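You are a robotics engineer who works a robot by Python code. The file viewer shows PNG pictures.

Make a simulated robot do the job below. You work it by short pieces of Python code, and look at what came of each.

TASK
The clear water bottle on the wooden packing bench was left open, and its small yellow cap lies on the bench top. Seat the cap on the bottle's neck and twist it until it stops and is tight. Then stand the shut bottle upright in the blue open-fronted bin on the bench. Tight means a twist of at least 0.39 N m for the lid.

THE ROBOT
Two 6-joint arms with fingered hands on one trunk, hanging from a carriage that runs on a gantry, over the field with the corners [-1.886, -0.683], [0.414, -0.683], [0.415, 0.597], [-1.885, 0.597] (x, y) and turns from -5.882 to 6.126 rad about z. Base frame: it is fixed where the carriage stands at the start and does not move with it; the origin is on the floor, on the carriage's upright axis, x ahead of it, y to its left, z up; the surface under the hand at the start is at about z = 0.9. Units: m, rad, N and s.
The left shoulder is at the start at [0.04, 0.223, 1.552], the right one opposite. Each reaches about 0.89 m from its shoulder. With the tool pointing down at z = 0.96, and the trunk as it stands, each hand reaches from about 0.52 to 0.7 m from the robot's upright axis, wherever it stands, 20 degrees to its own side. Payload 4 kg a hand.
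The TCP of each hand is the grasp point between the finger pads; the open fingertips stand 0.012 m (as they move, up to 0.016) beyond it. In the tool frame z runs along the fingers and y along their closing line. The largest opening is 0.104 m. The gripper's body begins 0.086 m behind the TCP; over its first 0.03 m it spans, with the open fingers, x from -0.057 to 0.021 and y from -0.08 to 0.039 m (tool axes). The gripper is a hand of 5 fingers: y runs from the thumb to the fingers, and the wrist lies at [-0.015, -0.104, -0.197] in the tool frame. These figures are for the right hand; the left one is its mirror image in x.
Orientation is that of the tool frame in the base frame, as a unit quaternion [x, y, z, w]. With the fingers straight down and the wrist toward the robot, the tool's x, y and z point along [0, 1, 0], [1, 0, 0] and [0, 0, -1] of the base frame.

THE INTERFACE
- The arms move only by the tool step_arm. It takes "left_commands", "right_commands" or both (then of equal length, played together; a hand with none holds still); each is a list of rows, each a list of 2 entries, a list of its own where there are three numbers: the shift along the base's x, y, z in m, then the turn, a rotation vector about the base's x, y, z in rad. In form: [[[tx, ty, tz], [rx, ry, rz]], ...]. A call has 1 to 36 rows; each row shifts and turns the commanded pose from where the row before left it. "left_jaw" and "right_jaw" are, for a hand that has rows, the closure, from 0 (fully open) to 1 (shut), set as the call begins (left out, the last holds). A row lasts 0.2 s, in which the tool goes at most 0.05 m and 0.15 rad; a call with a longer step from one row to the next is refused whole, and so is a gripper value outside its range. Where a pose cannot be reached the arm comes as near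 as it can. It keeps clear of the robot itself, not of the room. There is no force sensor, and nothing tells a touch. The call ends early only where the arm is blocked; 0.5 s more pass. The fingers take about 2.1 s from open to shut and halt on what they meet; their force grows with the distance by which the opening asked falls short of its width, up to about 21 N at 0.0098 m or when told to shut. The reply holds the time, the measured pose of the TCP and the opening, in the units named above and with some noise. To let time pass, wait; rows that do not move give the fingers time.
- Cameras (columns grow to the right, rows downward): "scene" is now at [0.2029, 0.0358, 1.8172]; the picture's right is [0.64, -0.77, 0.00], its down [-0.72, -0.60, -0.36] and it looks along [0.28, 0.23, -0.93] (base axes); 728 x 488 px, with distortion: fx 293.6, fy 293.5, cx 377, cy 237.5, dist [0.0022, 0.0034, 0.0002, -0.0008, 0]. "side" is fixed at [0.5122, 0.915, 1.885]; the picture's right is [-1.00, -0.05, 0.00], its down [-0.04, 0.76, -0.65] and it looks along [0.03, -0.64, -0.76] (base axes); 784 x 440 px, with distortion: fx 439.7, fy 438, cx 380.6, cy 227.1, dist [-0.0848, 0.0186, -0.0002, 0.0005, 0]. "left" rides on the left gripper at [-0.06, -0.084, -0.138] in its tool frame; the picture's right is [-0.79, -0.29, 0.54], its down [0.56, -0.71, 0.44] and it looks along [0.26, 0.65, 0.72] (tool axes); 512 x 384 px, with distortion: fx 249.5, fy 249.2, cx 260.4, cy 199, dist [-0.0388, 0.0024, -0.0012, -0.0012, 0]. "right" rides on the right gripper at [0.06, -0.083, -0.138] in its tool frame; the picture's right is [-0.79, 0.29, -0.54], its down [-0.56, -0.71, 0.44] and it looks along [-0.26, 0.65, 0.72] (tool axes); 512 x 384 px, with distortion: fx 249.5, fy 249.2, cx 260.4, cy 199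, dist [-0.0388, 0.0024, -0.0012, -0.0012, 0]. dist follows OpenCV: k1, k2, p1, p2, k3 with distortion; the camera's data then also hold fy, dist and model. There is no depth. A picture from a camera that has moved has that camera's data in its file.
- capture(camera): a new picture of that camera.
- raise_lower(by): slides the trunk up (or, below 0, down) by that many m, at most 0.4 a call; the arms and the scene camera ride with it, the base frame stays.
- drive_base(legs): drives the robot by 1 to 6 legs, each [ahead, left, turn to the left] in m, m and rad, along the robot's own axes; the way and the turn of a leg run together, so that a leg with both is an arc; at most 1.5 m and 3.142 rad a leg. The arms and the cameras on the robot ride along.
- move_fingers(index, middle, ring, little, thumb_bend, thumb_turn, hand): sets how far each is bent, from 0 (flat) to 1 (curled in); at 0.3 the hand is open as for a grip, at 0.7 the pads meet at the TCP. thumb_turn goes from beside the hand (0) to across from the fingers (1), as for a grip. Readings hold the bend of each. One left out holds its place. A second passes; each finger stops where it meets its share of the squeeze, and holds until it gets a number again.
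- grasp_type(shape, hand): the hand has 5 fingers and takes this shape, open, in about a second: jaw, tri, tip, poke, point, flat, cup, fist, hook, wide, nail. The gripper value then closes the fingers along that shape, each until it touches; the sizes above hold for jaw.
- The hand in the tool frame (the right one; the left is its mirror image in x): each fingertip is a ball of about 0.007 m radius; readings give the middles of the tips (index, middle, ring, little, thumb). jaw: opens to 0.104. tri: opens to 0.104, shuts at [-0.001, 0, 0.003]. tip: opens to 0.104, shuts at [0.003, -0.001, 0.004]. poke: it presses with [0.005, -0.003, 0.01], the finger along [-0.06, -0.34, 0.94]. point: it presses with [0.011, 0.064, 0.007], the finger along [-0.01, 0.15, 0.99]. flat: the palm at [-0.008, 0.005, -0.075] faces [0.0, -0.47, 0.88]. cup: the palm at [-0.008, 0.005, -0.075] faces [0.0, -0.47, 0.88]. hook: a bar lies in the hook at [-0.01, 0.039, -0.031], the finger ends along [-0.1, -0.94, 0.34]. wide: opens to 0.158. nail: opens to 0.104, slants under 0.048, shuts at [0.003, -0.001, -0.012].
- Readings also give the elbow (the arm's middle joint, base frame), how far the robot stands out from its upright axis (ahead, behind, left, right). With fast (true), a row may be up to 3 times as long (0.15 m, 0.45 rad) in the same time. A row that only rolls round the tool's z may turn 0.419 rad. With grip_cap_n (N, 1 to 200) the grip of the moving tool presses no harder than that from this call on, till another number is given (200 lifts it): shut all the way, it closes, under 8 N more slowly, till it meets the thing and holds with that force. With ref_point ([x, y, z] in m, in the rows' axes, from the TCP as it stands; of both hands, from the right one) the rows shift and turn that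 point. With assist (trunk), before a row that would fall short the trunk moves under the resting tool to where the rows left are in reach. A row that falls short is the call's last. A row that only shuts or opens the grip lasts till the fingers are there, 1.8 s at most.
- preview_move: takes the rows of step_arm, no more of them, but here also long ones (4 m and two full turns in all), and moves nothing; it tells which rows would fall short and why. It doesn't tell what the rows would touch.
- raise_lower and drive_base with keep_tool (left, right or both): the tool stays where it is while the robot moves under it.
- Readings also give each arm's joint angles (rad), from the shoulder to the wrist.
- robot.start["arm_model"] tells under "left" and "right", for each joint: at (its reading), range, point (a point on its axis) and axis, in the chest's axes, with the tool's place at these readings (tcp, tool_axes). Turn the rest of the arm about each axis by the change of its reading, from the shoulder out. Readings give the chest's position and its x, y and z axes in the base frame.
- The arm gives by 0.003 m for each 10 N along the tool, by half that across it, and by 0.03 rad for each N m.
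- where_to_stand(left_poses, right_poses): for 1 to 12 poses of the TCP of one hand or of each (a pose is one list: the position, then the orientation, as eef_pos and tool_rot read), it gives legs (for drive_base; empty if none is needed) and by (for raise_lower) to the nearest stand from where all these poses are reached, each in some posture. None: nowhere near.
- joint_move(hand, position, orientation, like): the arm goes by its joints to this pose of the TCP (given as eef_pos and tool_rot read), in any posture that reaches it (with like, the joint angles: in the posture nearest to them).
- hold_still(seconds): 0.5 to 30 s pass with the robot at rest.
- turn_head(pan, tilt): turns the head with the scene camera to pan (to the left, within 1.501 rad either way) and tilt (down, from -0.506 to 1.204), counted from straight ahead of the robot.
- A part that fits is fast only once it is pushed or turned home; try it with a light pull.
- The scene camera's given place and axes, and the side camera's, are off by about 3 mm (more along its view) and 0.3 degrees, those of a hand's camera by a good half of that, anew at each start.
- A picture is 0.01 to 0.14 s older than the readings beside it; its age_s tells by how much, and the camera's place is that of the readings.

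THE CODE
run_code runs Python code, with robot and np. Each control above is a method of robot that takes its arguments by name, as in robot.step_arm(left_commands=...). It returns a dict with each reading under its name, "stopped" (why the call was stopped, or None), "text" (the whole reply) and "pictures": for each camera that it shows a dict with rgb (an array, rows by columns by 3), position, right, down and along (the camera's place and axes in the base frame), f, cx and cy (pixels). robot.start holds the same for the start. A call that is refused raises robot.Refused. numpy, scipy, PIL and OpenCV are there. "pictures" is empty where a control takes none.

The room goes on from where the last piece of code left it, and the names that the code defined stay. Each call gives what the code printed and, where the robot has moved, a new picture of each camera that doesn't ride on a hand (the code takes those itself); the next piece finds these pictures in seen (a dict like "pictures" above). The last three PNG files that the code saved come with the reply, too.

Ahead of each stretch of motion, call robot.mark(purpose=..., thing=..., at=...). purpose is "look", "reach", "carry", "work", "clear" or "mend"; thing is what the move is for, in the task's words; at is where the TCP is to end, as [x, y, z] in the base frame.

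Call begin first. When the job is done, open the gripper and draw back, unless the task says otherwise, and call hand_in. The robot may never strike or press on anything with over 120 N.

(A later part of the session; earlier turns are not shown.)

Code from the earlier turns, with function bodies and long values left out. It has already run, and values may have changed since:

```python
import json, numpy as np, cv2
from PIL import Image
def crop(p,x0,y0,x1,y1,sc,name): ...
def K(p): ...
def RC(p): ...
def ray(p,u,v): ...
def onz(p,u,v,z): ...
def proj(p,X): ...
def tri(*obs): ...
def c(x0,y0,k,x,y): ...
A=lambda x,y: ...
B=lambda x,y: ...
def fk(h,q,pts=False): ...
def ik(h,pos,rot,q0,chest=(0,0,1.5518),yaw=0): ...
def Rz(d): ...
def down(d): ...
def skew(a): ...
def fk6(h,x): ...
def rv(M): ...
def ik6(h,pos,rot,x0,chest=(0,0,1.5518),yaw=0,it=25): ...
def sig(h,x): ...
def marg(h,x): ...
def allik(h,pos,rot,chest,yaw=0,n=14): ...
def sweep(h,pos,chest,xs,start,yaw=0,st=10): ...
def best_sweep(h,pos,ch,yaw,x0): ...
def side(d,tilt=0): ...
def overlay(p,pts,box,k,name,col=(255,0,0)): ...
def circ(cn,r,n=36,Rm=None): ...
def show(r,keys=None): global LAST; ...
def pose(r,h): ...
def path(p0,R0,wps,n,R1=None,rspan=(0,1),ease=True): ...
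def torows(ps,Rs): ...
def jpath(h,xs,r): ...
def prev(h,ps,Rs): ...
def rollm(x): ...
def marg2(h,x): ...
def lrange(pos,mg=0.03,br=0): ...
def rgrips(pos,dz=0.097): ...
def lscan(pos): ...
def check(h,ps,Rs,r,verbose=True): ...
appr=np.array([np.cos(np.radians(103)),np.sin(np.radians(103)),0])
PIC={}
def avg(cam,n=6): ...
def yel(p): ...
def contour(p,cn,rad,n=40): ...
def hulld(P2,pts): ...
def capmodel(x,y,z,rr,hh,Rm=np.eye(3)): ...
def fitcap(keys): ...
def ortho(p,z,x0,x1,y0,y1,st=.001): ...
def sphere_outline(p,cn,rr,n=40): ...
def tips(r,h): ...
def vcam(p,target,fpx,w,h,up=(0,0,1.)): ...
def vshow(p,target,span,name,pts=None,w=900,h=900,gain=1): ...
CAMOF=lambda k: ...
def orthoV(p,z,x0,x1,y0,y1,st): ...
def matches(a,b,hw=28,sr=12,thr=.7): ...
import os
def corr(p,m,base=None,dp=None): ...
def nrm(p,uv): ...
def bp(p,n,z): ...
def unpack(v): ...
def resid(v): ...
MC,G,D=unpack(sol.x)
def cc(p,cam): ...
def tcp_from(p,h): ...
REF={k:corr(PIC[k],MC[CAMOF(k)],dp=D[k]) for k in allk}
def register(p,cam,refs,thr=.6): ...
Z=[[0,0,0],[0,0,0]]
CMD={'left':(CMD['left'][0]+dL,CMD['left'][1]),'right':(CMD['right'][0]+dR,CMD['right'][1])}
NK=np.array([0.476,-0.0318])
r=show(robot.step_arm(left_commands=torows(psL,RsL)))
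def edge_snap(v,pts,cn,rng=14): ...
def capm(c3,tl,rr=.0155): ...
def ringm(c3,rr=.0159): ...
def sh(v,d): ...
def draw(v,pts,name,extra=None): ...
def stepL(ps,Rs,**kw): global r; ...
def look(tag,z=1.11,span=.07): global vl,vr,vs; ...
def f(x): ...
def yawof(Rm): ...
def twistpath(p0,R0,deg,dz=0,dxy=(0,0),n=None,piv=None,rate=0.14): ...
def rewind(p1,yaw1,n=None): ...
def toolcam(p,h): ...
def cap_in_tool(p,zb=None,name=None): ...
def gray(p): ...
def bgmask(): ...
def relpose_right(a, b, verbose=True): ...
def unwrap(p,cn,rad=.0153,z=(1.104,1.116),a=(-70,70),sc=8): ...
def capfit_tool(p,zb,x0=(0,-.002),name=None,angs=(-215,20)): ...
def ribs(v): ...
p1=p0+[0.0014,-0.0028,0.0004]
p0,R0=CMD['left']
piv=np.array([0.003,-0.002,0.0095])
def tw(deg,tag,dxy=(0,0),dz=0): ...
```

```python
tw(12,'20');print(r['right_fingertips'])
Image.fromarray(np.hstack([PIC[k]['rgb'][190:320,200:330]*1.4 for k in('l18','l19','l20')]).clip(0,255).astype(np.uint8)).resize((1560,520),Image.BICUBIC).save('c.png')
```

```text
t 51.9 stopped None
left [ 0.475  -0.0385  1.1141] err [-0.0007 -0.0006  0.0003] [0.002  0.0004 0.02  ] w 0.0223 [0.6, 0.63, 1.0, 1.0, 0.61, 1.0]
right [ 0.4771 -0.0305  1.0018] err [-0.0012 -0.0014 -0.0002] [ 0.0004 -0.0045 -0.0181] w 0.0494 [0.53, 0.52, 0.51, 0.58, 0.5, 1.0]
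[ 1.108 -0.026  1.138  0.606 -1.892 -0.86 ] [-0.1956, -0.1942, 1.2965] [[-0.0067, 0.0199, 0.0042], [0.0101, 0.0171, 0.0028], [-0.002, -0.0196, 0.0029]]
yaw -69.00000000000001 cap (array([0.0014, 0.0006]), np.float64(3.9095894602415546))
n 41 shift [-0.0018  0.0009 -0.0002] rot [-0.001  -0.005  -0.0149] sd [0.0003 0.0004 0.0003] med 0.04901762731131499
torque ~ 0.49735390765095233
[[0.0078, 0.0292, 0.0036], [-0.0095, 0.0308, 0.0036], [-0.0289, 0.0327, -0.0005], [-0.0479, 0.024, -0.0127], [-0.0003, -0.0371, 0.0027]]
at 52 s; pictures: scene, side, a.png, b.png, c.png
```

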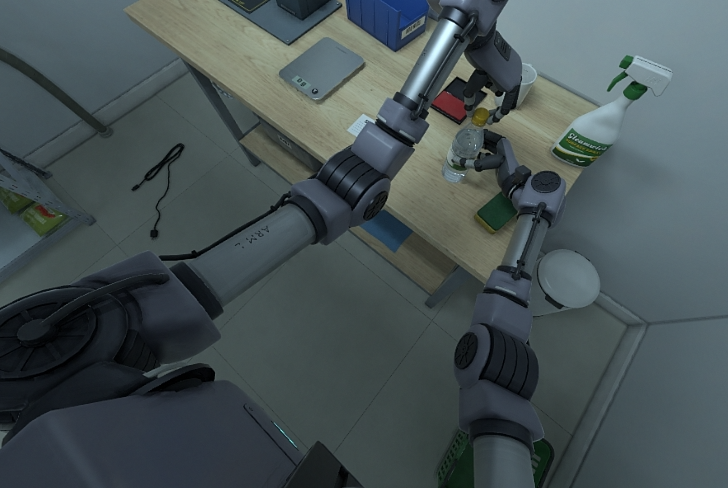

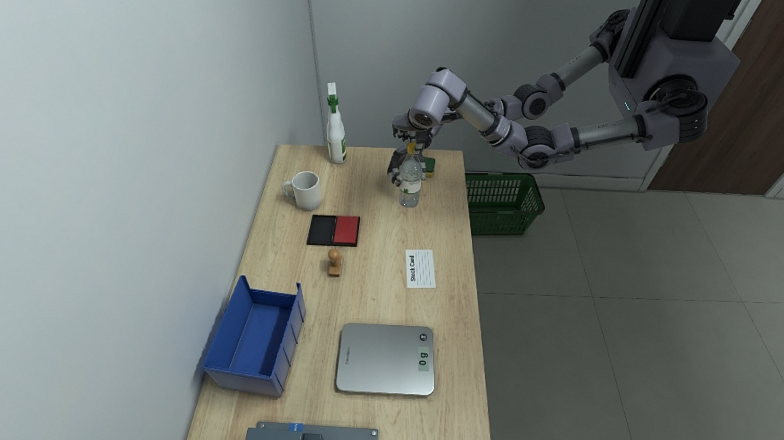

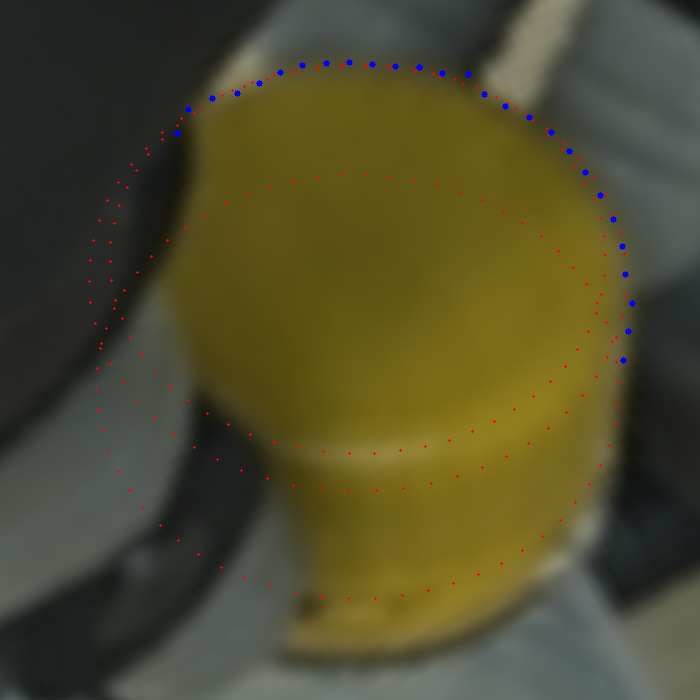

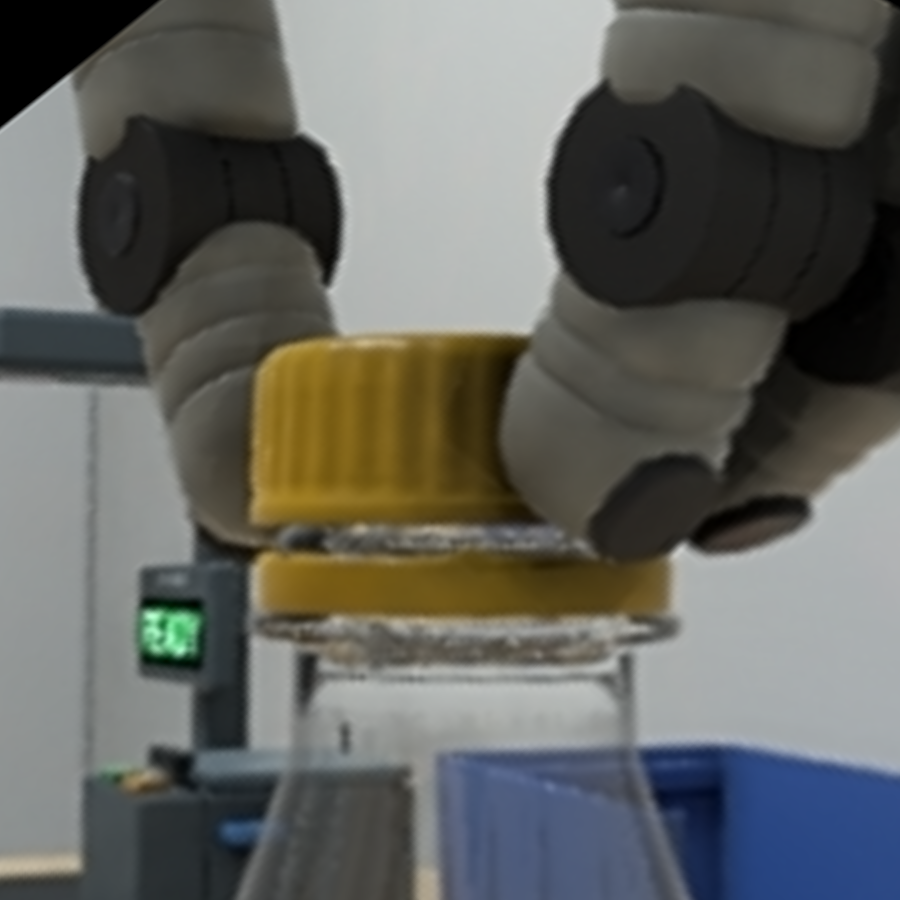

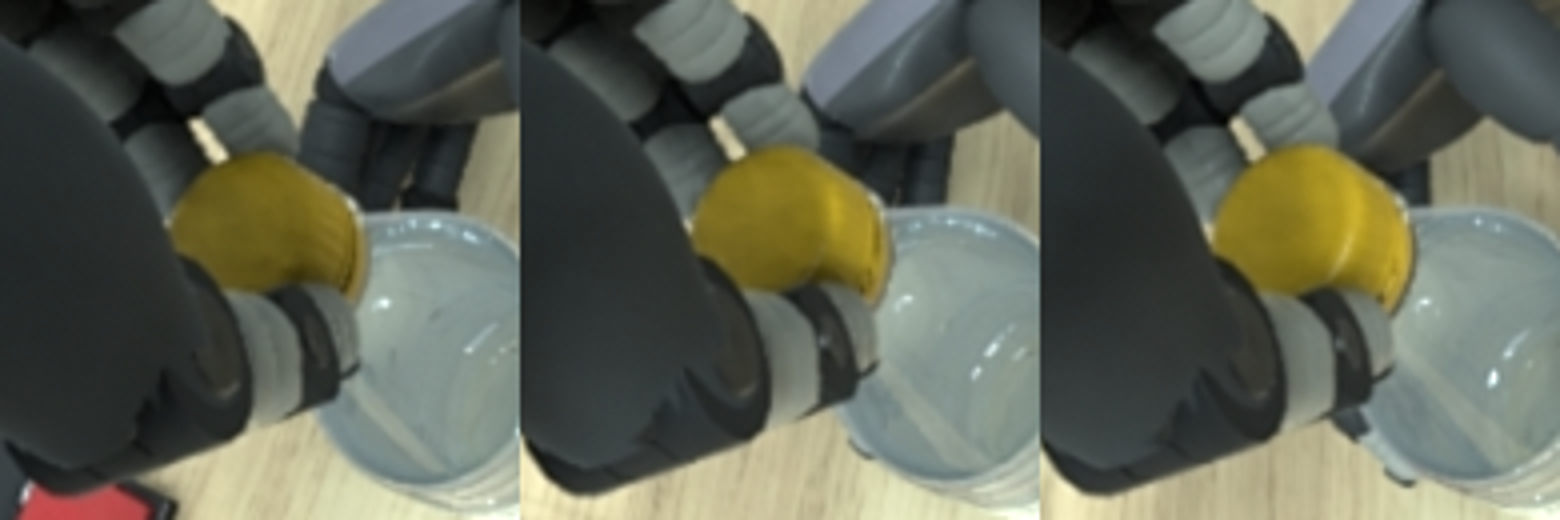

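```python
tw(6,'21');print(r['right_fingertips'])
def capedges(p):
    v=vcam(cc(p,'right'),[*NK,1.108],3200,900,400);return v
tiles=[]
for k in('r17','r18','r19','r20','r21'):
    v=capedges(PIC[k]);tiles.append(v['rgb'][40:320,150:800])
Image.fromarray((np.vstack(tiles)*1.3).clip(0,255).astype(np.uint8)).save('c.png')
```

```text
t 52.8 stopped None
left [ 0.4746 -0.039   1.1141] err [-0.0008 -0.0013  0.0003] [-0.002  -0.0003  0.0211] w 0.0223 [0.6, 0.63, 1.0, 1.0, 0.61, 1.0]
right [ 0.4773 -0.0307  1.0019] err [-0.001  -0.0016 -0.0001] [ 0.001  -0.0064 -0.018 ] w 0.0494 [0.53, 0.52, 0.51, 0.58, 0.5, 1.0]
[ 1.145 -0.017  1.065  0.649 -1.913 -0.951] [-0.1955, -0.1943, 1.2966] [[-0.0067, 0.0199, 0.0042], [0.0101, 0.0171, 0.0028], [-0.002, -0.0196, 0.0029]]
yaw -75.0 cap (array([0.0011, 0.0008]), np.float64(3.3244867314253144))
n 41 shift [-0.0021  0.0009 -0.0003] rot [-0.0008 -0.0063 -0.0171] sd [0.0003 0.0004 0.0003] med 0.05367516978492404
torque ~ 0.5710769281320982
[[0.0078, 0.0292, 0.0036], [-0.0095, 0.0308, 0.0036], [-0.0289, 0.0327, -0.0005], [-0.0479, 0.024, -0.0127], [0.0002, -0.0377, 0.0033]]
at 53 s; pictures: scene, side, a.png, b.png, c.png
```

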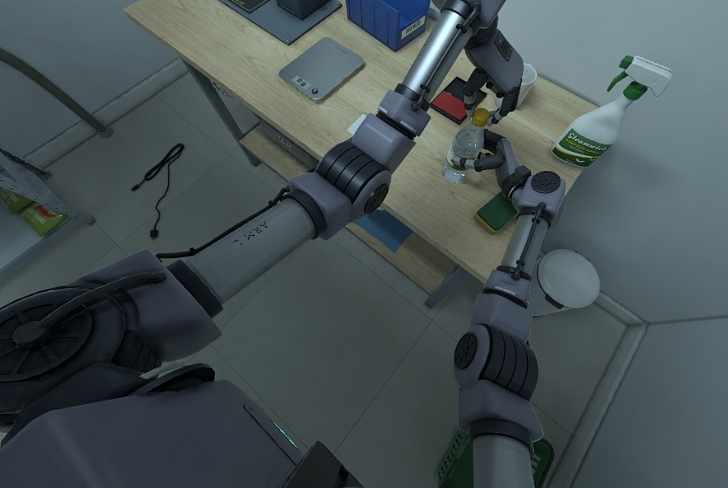

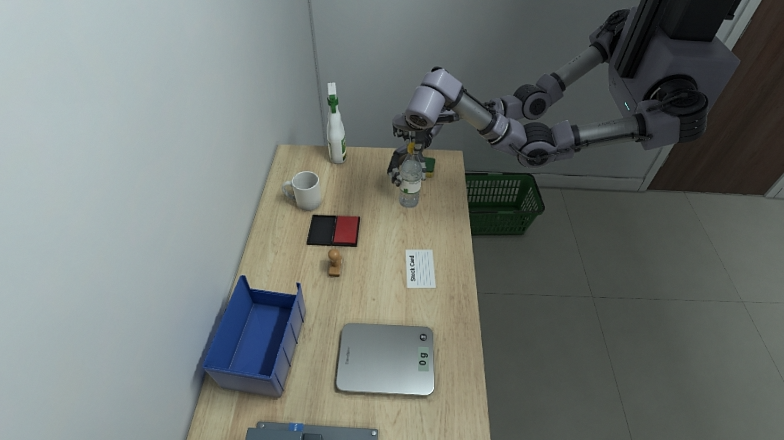

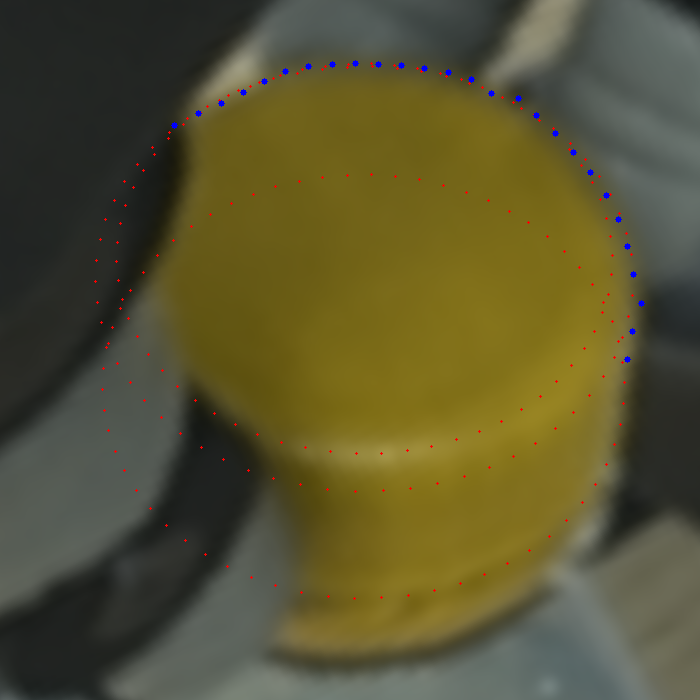

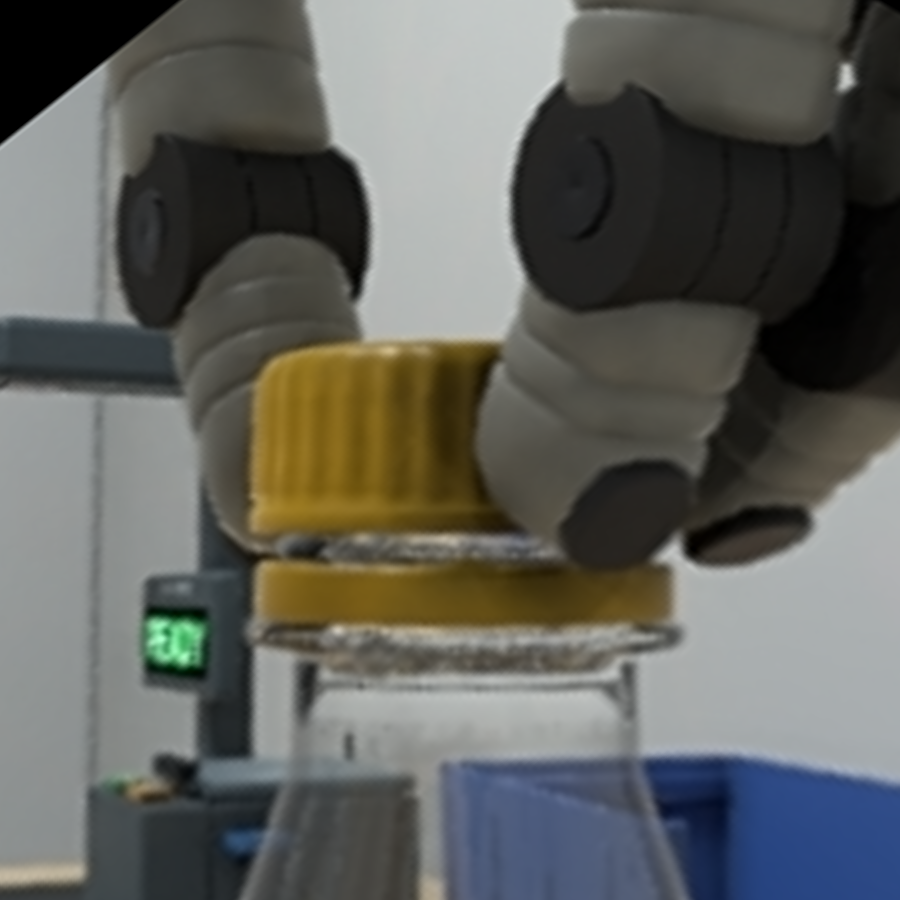

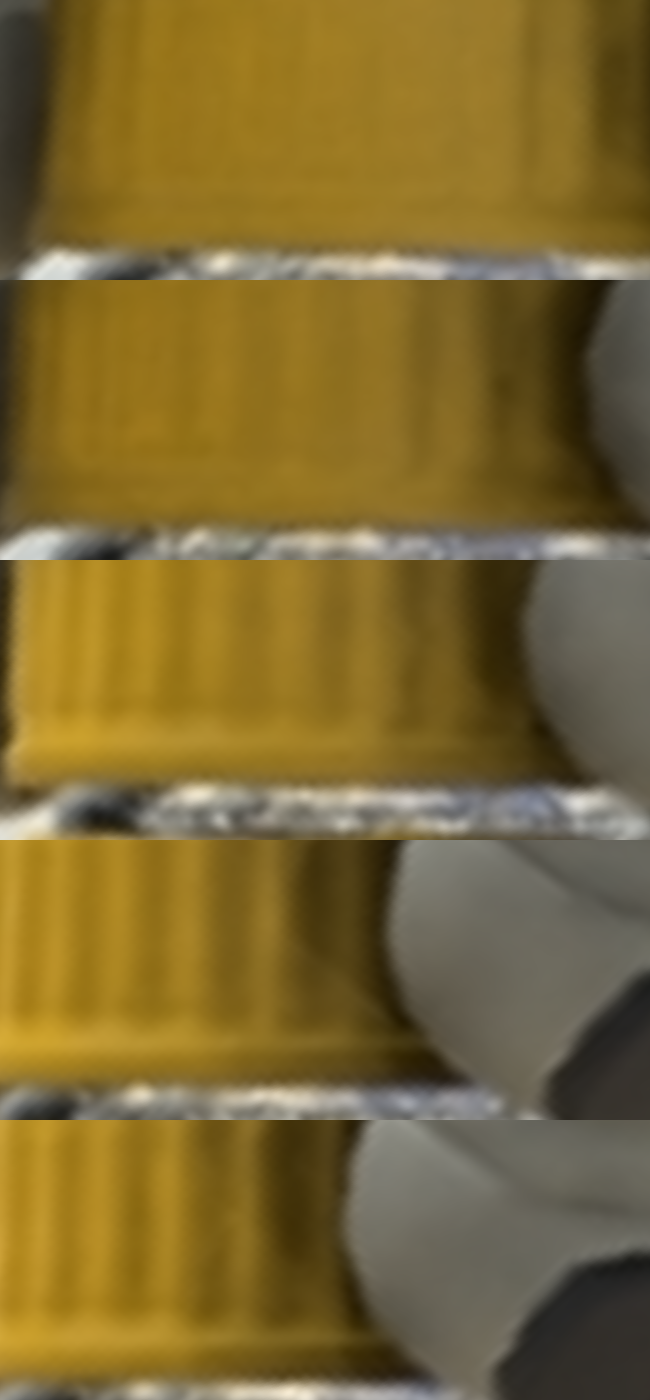

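```python
a=corr(PIC['sc0'],MC['scene']);b=cc(PIC['sd0'],'side')
A=lambda x,y:(a,*c(320,70,7,x,y)); B=lambda x,y:(b,*c(190,250,4,x,y))
BIN=np.array([tri(A(*u),B(*w))[0] for u,w in[((452,140),(54,468)),((247,291),(325,512)),((585,563),(433,131)),((786,391),(207,101))]]);print(BIN,BIN.mean(0))
q4=REF['r4'];q5=cc(PIC['r5'],'right');s1=cc(PIC['sc1'],'scene')
print('scanner head',tri((a,222,22),(q4,40,163)),tri((a,218,12),(q4,37,158)),'display',tri((a,275,57),(q5,110,167)))
print('printer',tri((a,341,99),(s1,319,66)))
p0,R0=CMD['right']
psR,RsR=path(p0,R0,[p0-0.07*appr+[0,0,0.005],[0.47,-0.19,1.035],[0.43,-0.26,1.06]],11,side(85,25),(0.4,1))
check('right',psR,RsR,r)
print(robot.preview_move(right_commands=torows(psR,RsR))['text'])
crop(PIC['sc0'],200,0,440,180,4,'a.png')
```

```text
[[0.898  0.581  1.0242]
 [0.7527 0.5944 1.0258]
 [0.7345 0.3648 1.0253]
 [0.8738 0.3519 1.0274]] [0.8147 0.473  1.0257]
scanner head (array([0.6049, 0.9533, 1.2466]), [0.0026, 0.0026]) (array([0.613 , 0.9646, 1.2659]), [0.0038, 0.0038]) display (array([0.7247, 0.9415, 1.0738]), [0.001, 0.001])
printer (array([0.7444, 0.6508, 1.0477]), [0.0035, 0.0035])
right max step 0.0297 0.064
   [ 0.4783 -0.0291  1.002 ] [ 0.86 -0.34  0.78  0.96 -0.94  0.12] 0.0 0.044 0.033
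   [ 0.4839 -0.0434  1.0023] [ 0.87 -0.32  0.77  0.99 -0.95  0.11] 0.0 0.043 0.064
   [ 0.4896 -0.0627  1.0035] [ 0.88 -0.28  0.77  1.02 -0.98  0.1 ] 0.0 0.043 0.101
   [ 0.4935 -0.0856  1.0057] [ 0.87 -0.24  0.8   1.04 -1.01  0.11] 0.0 0.046 0.136
   [ 0.4933 -0.1109  1.0092] [ 0.84 -0.21  0.88  1.05 -1.06  0.14] 0.0 0.052 0.165
   [ 0.488  -0.1377  1.0165] [ 0.77 -0.18  1.03  1.02 -1.11  0.22] 0.0 0.067 0.173
   [ 0.4794 -0.1646  1.0259] [ 0.69 -0.16  1.23  0.94 -1.15  0.33] 0.0 0.084 0.162
   [ 0.47   -0.1899  1.035 ] [ 0.62 -0.14  1.39  0.87 -1.18  0.43] 0.0 0.095 0.159
   [ 0.4599 -0.2128  1.0427] [ 0.56 -0.12  1.52  0.82 -1.2   0.5 ] 0.0 0.103 0.159
   [ 0.4487 -0.2326  1.0497] [ 0.51 -0.11  1.63  0.77 -1.22  0.56] 0.0 0.107 0.159
   [ 0.4383 -0.2485  1.0556] [ 0.47 -0.09  1.72  0.73 -1.24  0.62] 0.0 0.109 0.159
   [ 0.43 -0.26  1.06] [ 0.45 -0.08  1.78  0.71 -1.26  0.65] 0.0 0.11 0.159
every row is in reach
right fingertips at the last pose, as now bent (base frame): [[0.459, -0.256, 1.066], [0.46, -0.264, 1.049], [0.46, -0.275, 1.034], [0.451, -0.294, 1.022], [0.392, -0.254, 1.059]]
at 53 s; pictures: scene, side, a.png
```

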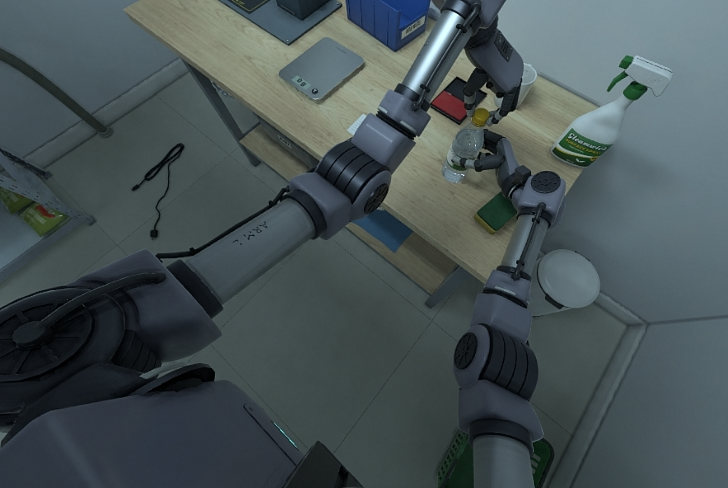

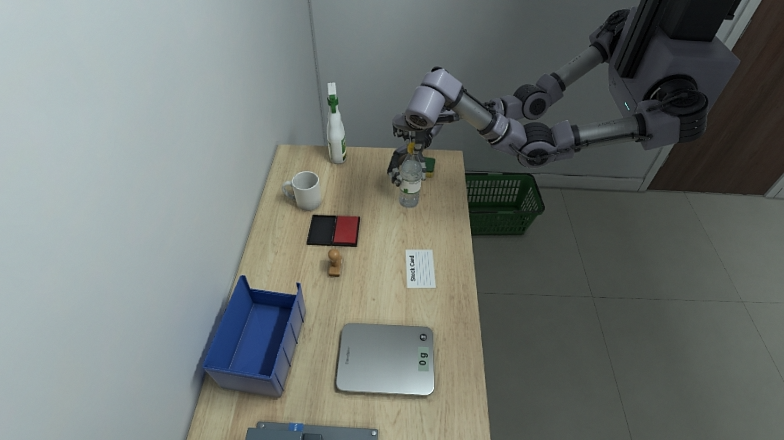

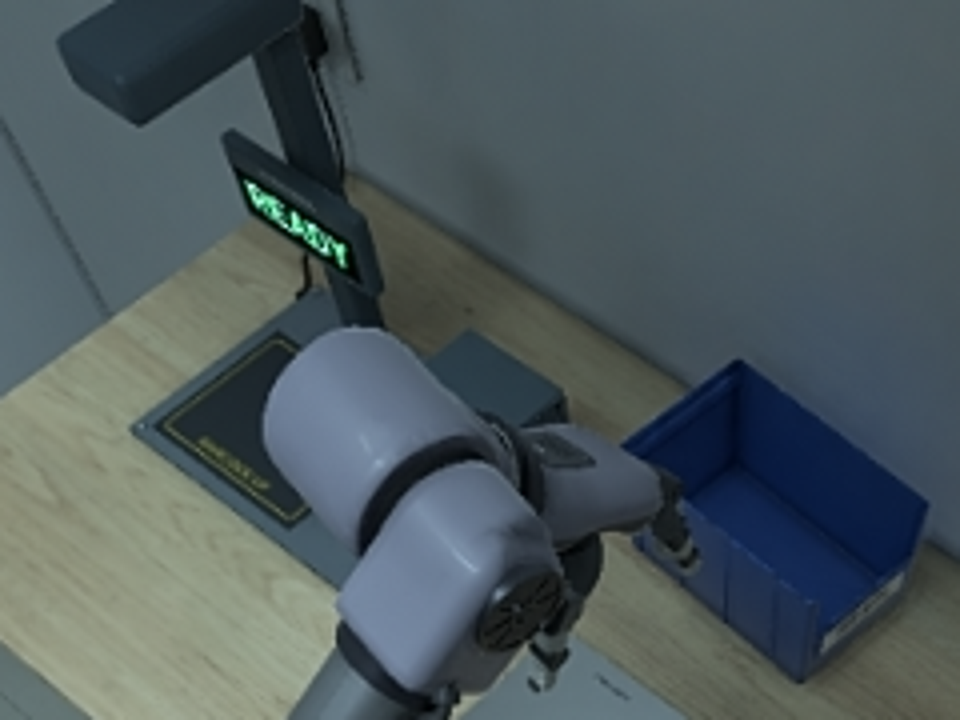

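```python
robot.mark(purpose='clear',thing='water bottle (right hand lets go)',at=psR[-1].tolist())
r=show(robot.step_arm(right_commands=[Z],right_jaw=0))
PIC['r22']=avg('right',6);relpose_right(PIC['r17'],PIC['r22'])
if r['right_gripper_width']>0.095:
    r=show(robot.step_arm(right_commands=torows(psR,RsR)));CMD['right']=(psR[-1],RsR[-1])
print(r['left_fingertips'],rv(pose(r,'left')[1]@CMD['left'][1].T))
PIC['l23']=avg('left',4);PIC['r23']=avg('right',4);PIC['sc23']=avg('scene',4);PIC['sd23']=avg('side',4)
print(capfit_tool(PIC['l23'],.0095,(0.001,0),name='a.png',angs=(-140,20)))
vshow(cc(PIC['r22'],'right'),[*NK,1.11],.07,'b.png')
pts=np.vstack([circ([*NK,z],r_,60) for z,r_ in((.905,.03),(1.035,.032),(1.099,.016))]);tiles=[]
for k,cam in(('sc23','scene'),('sd23','side'),('r23','right')):
    vshow(cc(PIC[k],cam),[*NK,1.02],.11,'t.png',pts,w=400,h=1000);tiles.append(np.array(Image.open('t.png')))
Image.fromarray(np.hstack(tiles)).save('c.png');os.remove('t.png')
```

```text
t 54.9 stopped None
left [ 0.4739 -0.0386  1.1119] [ 0.991  0.131 -0.001  0.   ] w 0.0224 q [ 1.148 -0.017  1.056  0.656 -1.92  -0.967]
right [ 0.4774 -0.0294  1.0023] [ 0.504  0.632  0.367 -0.46 ] w 0.1023 q [ 0.855 -0.349  0.778  0.962 -0.939  0.115]
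chest [-0.1957, -0.1941, 1.2966] [-0.1915, -0.1901, -0.002]
n 41 shift [-0.0004 -0.0002 -0.0003] rot [0.001  0.0011 0.0002] sd [0.0003 0.0004 0.0003] med 0.0691686114882657
t 57.5 stopped None
left [ 0.4739 -0.0386  1.1119] [ 0.991  0.132 -0.001  0.   ] w 0.0226 q [ 1.148 -0.017  1.056  0.658 -1.92  -0.967]
right [ 0.4289 -0.2612  1.0618] [ 0.622  0.568  0.397 -0.363] w 0.1023 q [ 0.447 -0.086  1.785  0.703 -1.26   0.653]
chest [-0.1958, -0.1942, 1.2966] [-0.1915, -0.1901, -0.002]
[[-0.007, 0.0183, 0.003], [0.0107, 0.0185, 0.003], [0.0268, -0.0038, -0.0657], [0.0433, -0.0074, -0.0705], [-0.0009, -0.0187, 0.003]] [-0.0003  0.002   0.003 ]
(array([0.0016, 0.0002]), np.float64(2.976860363836225))
at 58 s; pictures: scene, side, a.png, b.png, c.png
```

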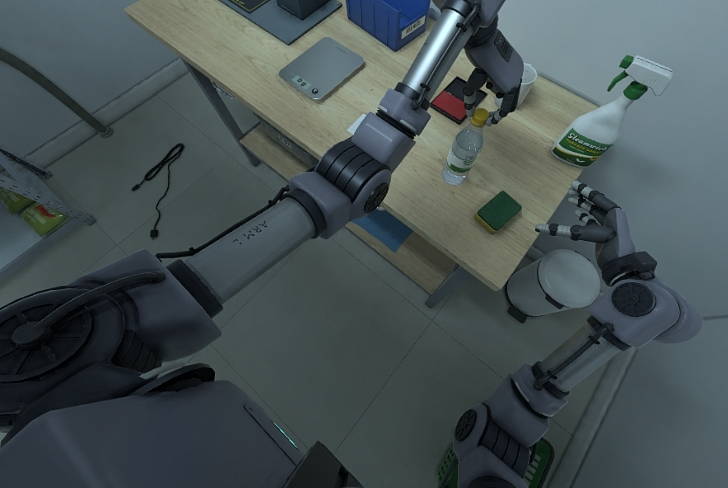

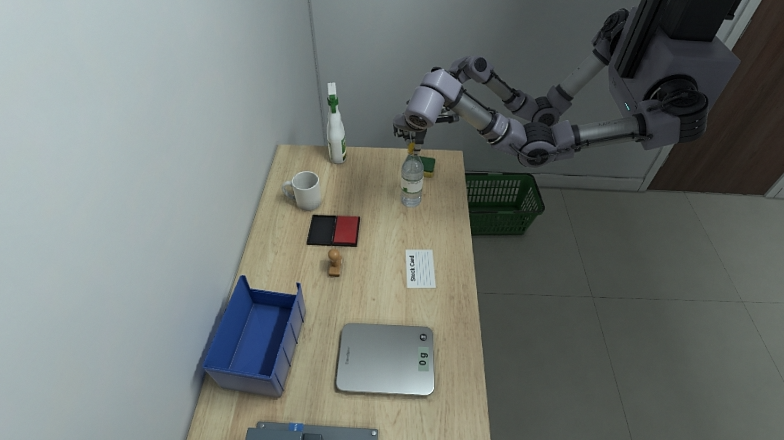

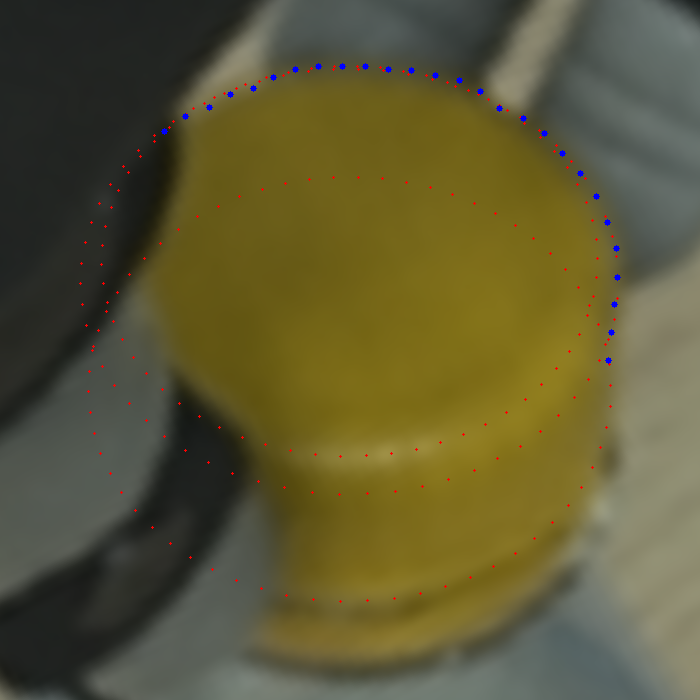

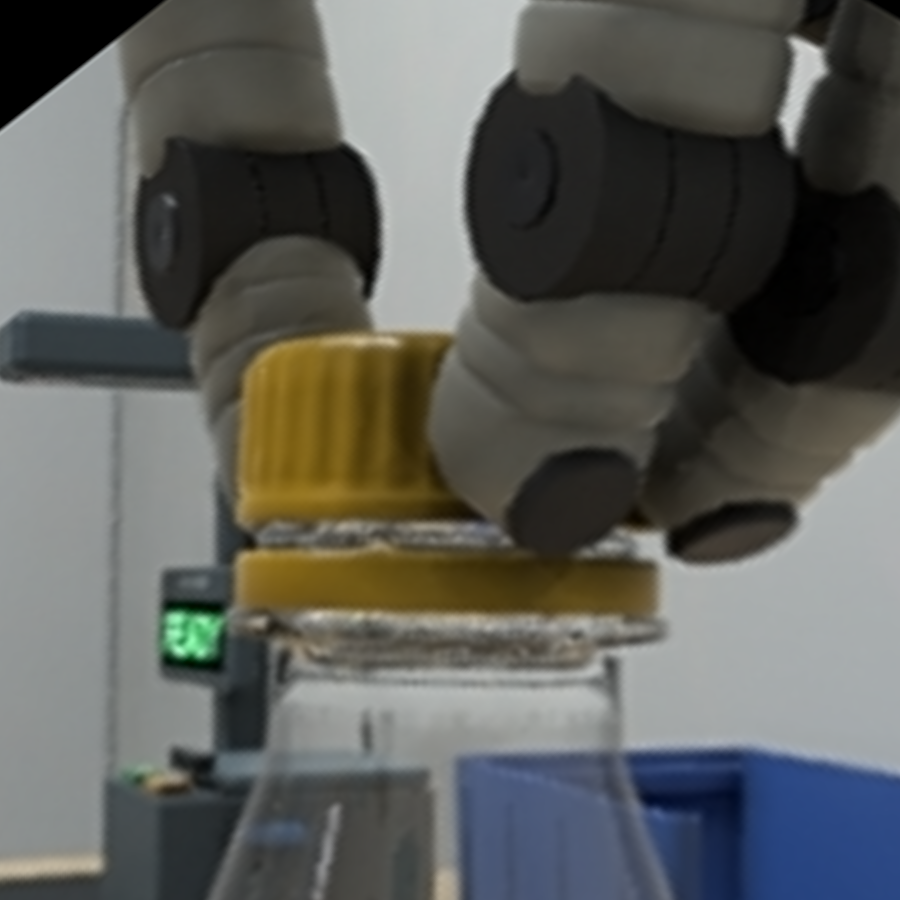

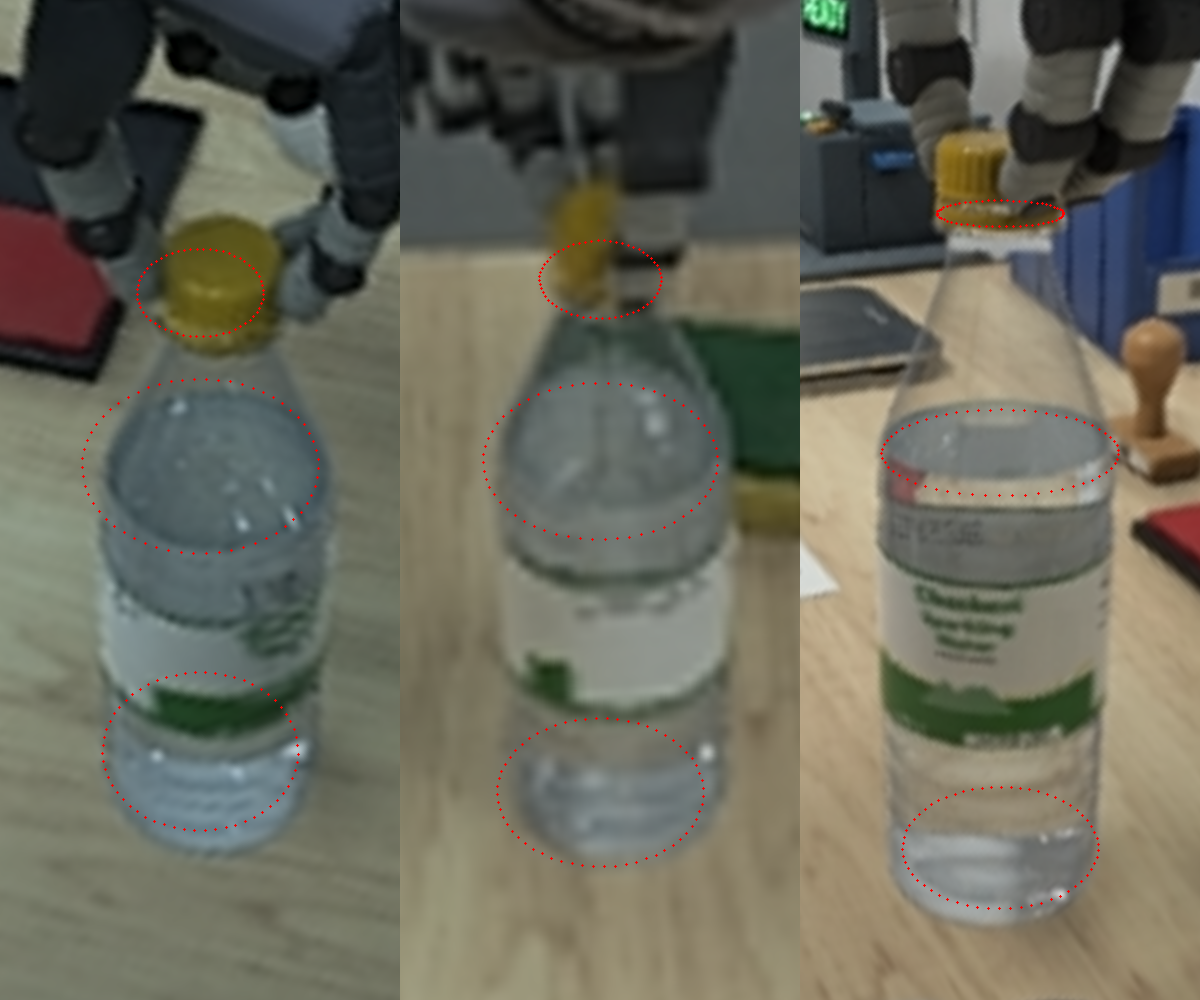

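```python
z_stand=r['left_eef_pos'][2]
robot.mark(purpose='carry',thing='shut water bottle to the blue bin',at=[0.8147,0.473,1.277])
r=show(robot.raise_lower(by=0.165))
print(r['left_fingertips'])
PIC['l24']=avg('left',4);PIC['r24']=avg('right',4);PIC['sc24']=avg('scene',4);PIC['sd24']=avg('side',4)
print(capfit_tool(PIC['l24'],.0095,(0.001,0),name='a.png',angs=(-140,20)))
pL,RL=pose(r,'left');ax=(pL+RL@[0.0015,0,0]);dz=pL[2]-z_stand
pts=np.vstack([circ([*ax[:2],z+dz],r_,60) for z,r_ in((.905,.03),(1.035,.032),(1.099,.016))]);tiles=[]
for k,cam in(('sc24','scene'),('sd24','side'),('r24','right')):
    vshow(cc(PIC[k],cam),[*ax[:2],1.02+dz],.11,'t.png',pts,w=400,h=1000);tiles.append(np.array(Image.open('t.png')))
Image.fromarray(np.hstack(tiles)).save('c.png');os.remove('t.png');print(ax,dz,r['stands out'])
```

```text
t 60.1 stopped None
left [ 0.4727 -0.0389  1.2794] [ 0.991  0.132 -0.001  0.   ] w 0.0226 q [ 1.148 -0.017  1.059  0.658 -1.922 -0.963]
right [ 0.4276 -0.2611  1.2259] [ 0.621  0.569  0.398 -0.364] w 0.1023 q [ 0.447 -0.086  1.787  0.705 -1.262  0.653]
chest [-0.1967, -0.1958, 1.4611] [-0.1915, -0.1901, -0.002]
[[-0.007, 0.0183, 0.003], [0.0093, 0.018, 0.0039], [0.0268, -0.0038, -0.0657], [0.0433, -0.0074, -0.0705], [0.0008, -0.0186, 0.0026]]
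(array([0.0019, 0.0002]), np.float64(3.755104850776184))
[ 0.4741 -0.0385  1.2794] 0.16749999999999998 [0.735, 0.094, 0.317, 0.296]
at 62 s; pictures: scene, side, a.png, c.png
```

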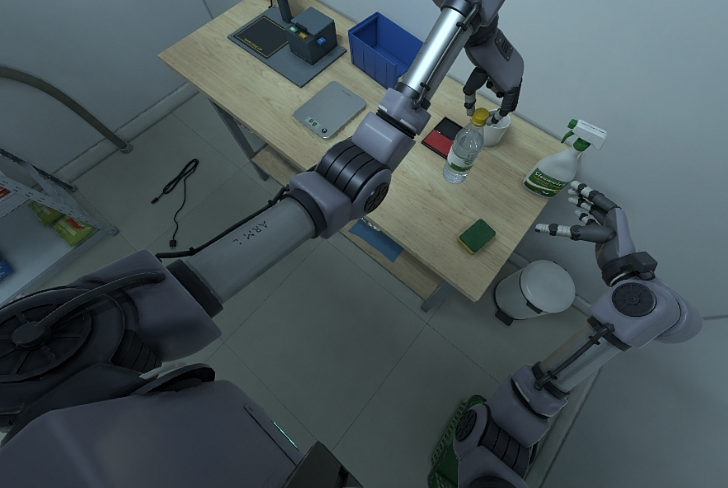

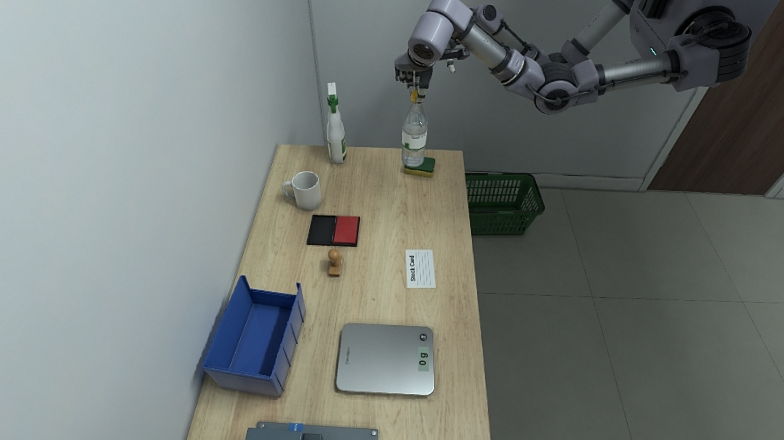

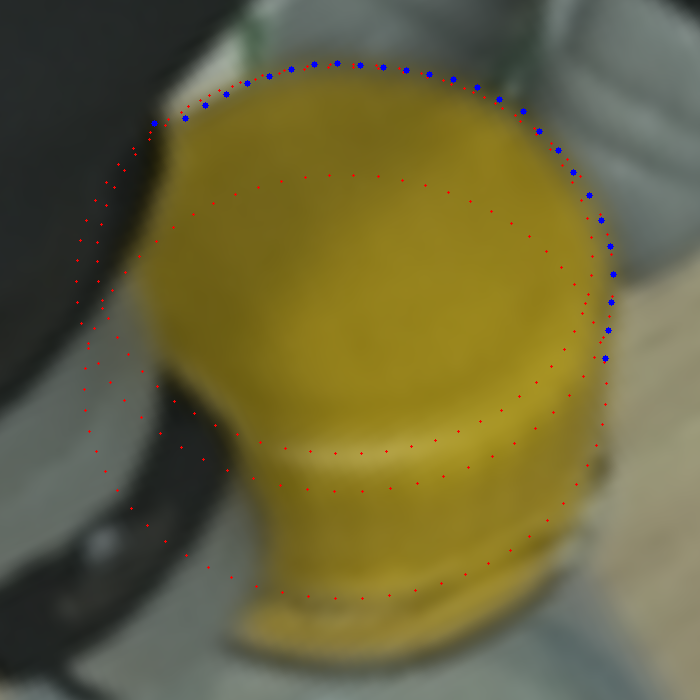

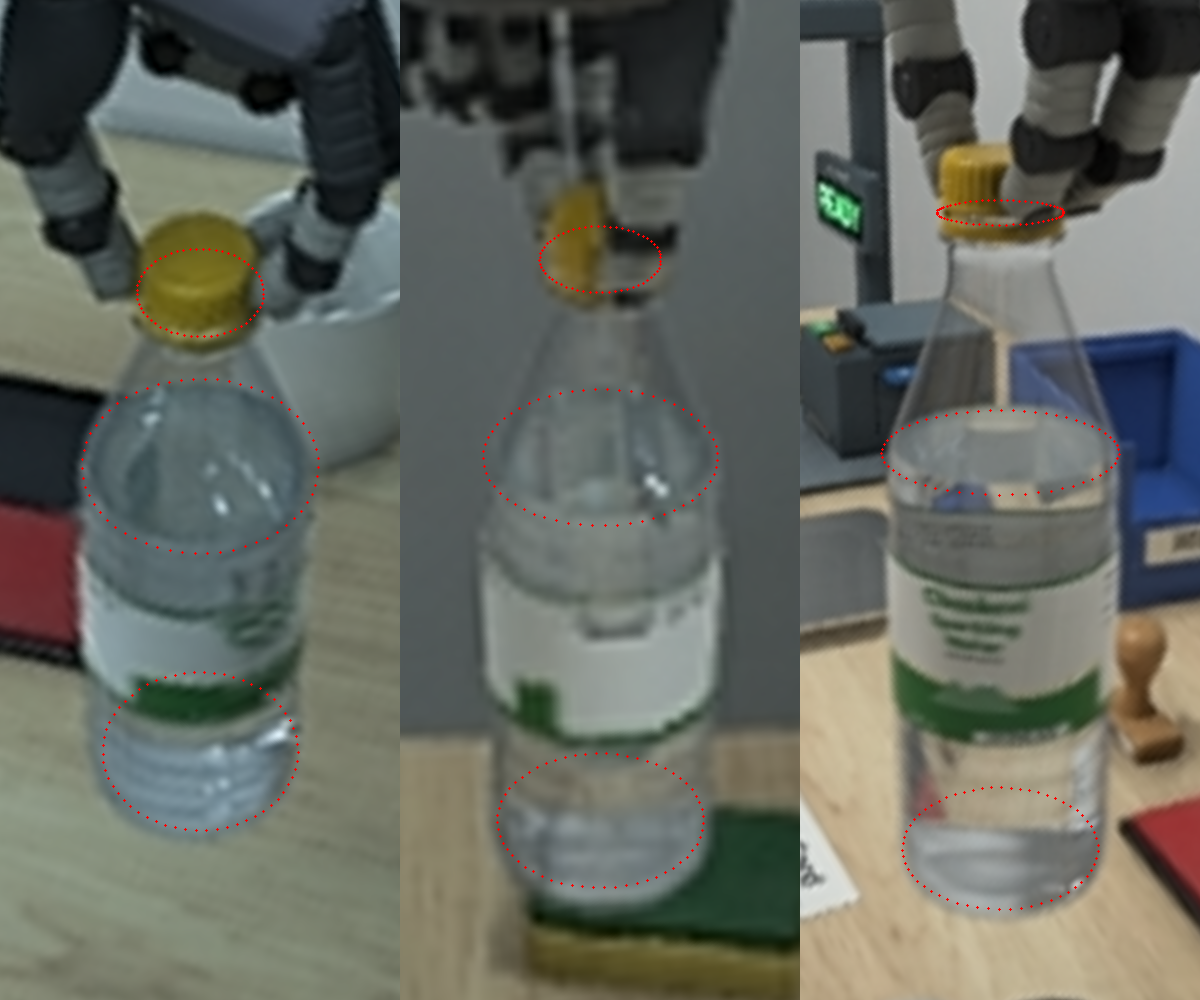

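```python
leg=[0.8147-ax[0],0.473-ax[1],0]
fake={'chest position':(np.array(r['chest position'])+[leg[0],leg[1],0]).tolist(),'chest axes':r['chest axes'],'left_joint angles':r['left_joint angles']}
ps,Rs=path(pL+[leg[0],leg[1],0],RL,[pL+[leg[0],leg[1],-0.163]],6);check('left',ps,Rs,fake)
robot.mark(purpose='carry',thing='shut water bottle to the blue bin',at=[0.8147,0.473,1.277])
r=show(robot.drive_base(legs=[leg]))
print(r['left_fingertips'])
PIC['l25']=avg('left',4);PIC['r25']=avg('right',4);PIC['sc25']=avg('scene',4);PIC['sd25']=avg('side',4)
print(capfit_tool(PIC['l25'],.0095,(0.001,0),angs=(-140,20)))
pL,RL=pose(r,'left');ax=(pL+RL@[0.0015,0,0]);print(ax)
binpts=np.vstack([np.linspace(BIN[i],BIN[(i+1)%4],20) for i in range(4)]+[circ([*ax[:2],0.904],.032),circ([*ax[:2],1.068],.03)])
overlay(cc(PIC['l25'],'left'),binpts,(0,0,512,384),2,'a.png');overlay(cc(PIC['r25'],'right'),binpts,(0,0,512,384),2,'b.png');overlay(cc(PIC['sd25'],'side'),binpts,(100,150,360,420),3.5,'c.png')
```

```text
left max step 0.0332 0.0
   [0.8133 0.4726 1.2794] [ 1.15 -0.02  1.05  0.65 -1.92 -0.97] 0.0 0.076 0.368
   [0.8133 0.4726 1.2598] [ 1.12 -0.02  1.05  0.64 -1.89 -0.99] 0.0 0.076 0.367
   [0.8133 0.4726 1.2311] [ 1.08 -0.02  1.04  0.63 -1.85 -1.02] 0.0 0.076 0.366
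   [0.8133 0.4726 1.1979] [ 1.04 -0.02  1.01  0.62 -1.8  -1.06] 0.0 0.074 0.366
   [0.8133 0.4726 1.1647] [ 1.   -0.02  0.97  0.61 -1.74 -1.11] 0.0 0.07 0.366
   [0.8133 0.4726 1.136 ] [ 0.98 -0.02  0.92  0.61 -1.68 -1.15] 0.0 0.065 0.366
   [0.8133 0.4726 1.1164] [ 0.97 -0.02  0.88  0.6  -1.63 -1.18] 0.0 0.061 0.366
t 81.3 stopped None
left [0.8185 0.4829 1.279 ] [ 0.992  0.13  -0.001  0.002] w 0.0225 q [ 1.152 -0.017  1.052  0.658 -1.92  -0.965]
right [0.7728 0.2594 1.2265] [ 0.623  0.568  0.398 -0.363] w 0.1023 q [ 0.449 -0.086  1.785  0.705 -1.262  0.653]
chest [0.1479, 0.3282, 1.4603] [0.1477, 0.3271, -0.005]
[[-0.007, 0.0183, 0.003], [0.0103, 0.0167, 0.0029], [0.0268, -0.0038, -0.0657], [0.0433, -0.0074, -0.0705], [-0.0003, -0.0191, 0.0029]]
(array([ 0.0016, -0.0002]), np.float64(2.7293634647158194))
[0.8199 0.4833 1.279 ]
at 82 s; pictures: scene, side, a.png, b.png, c.png
```

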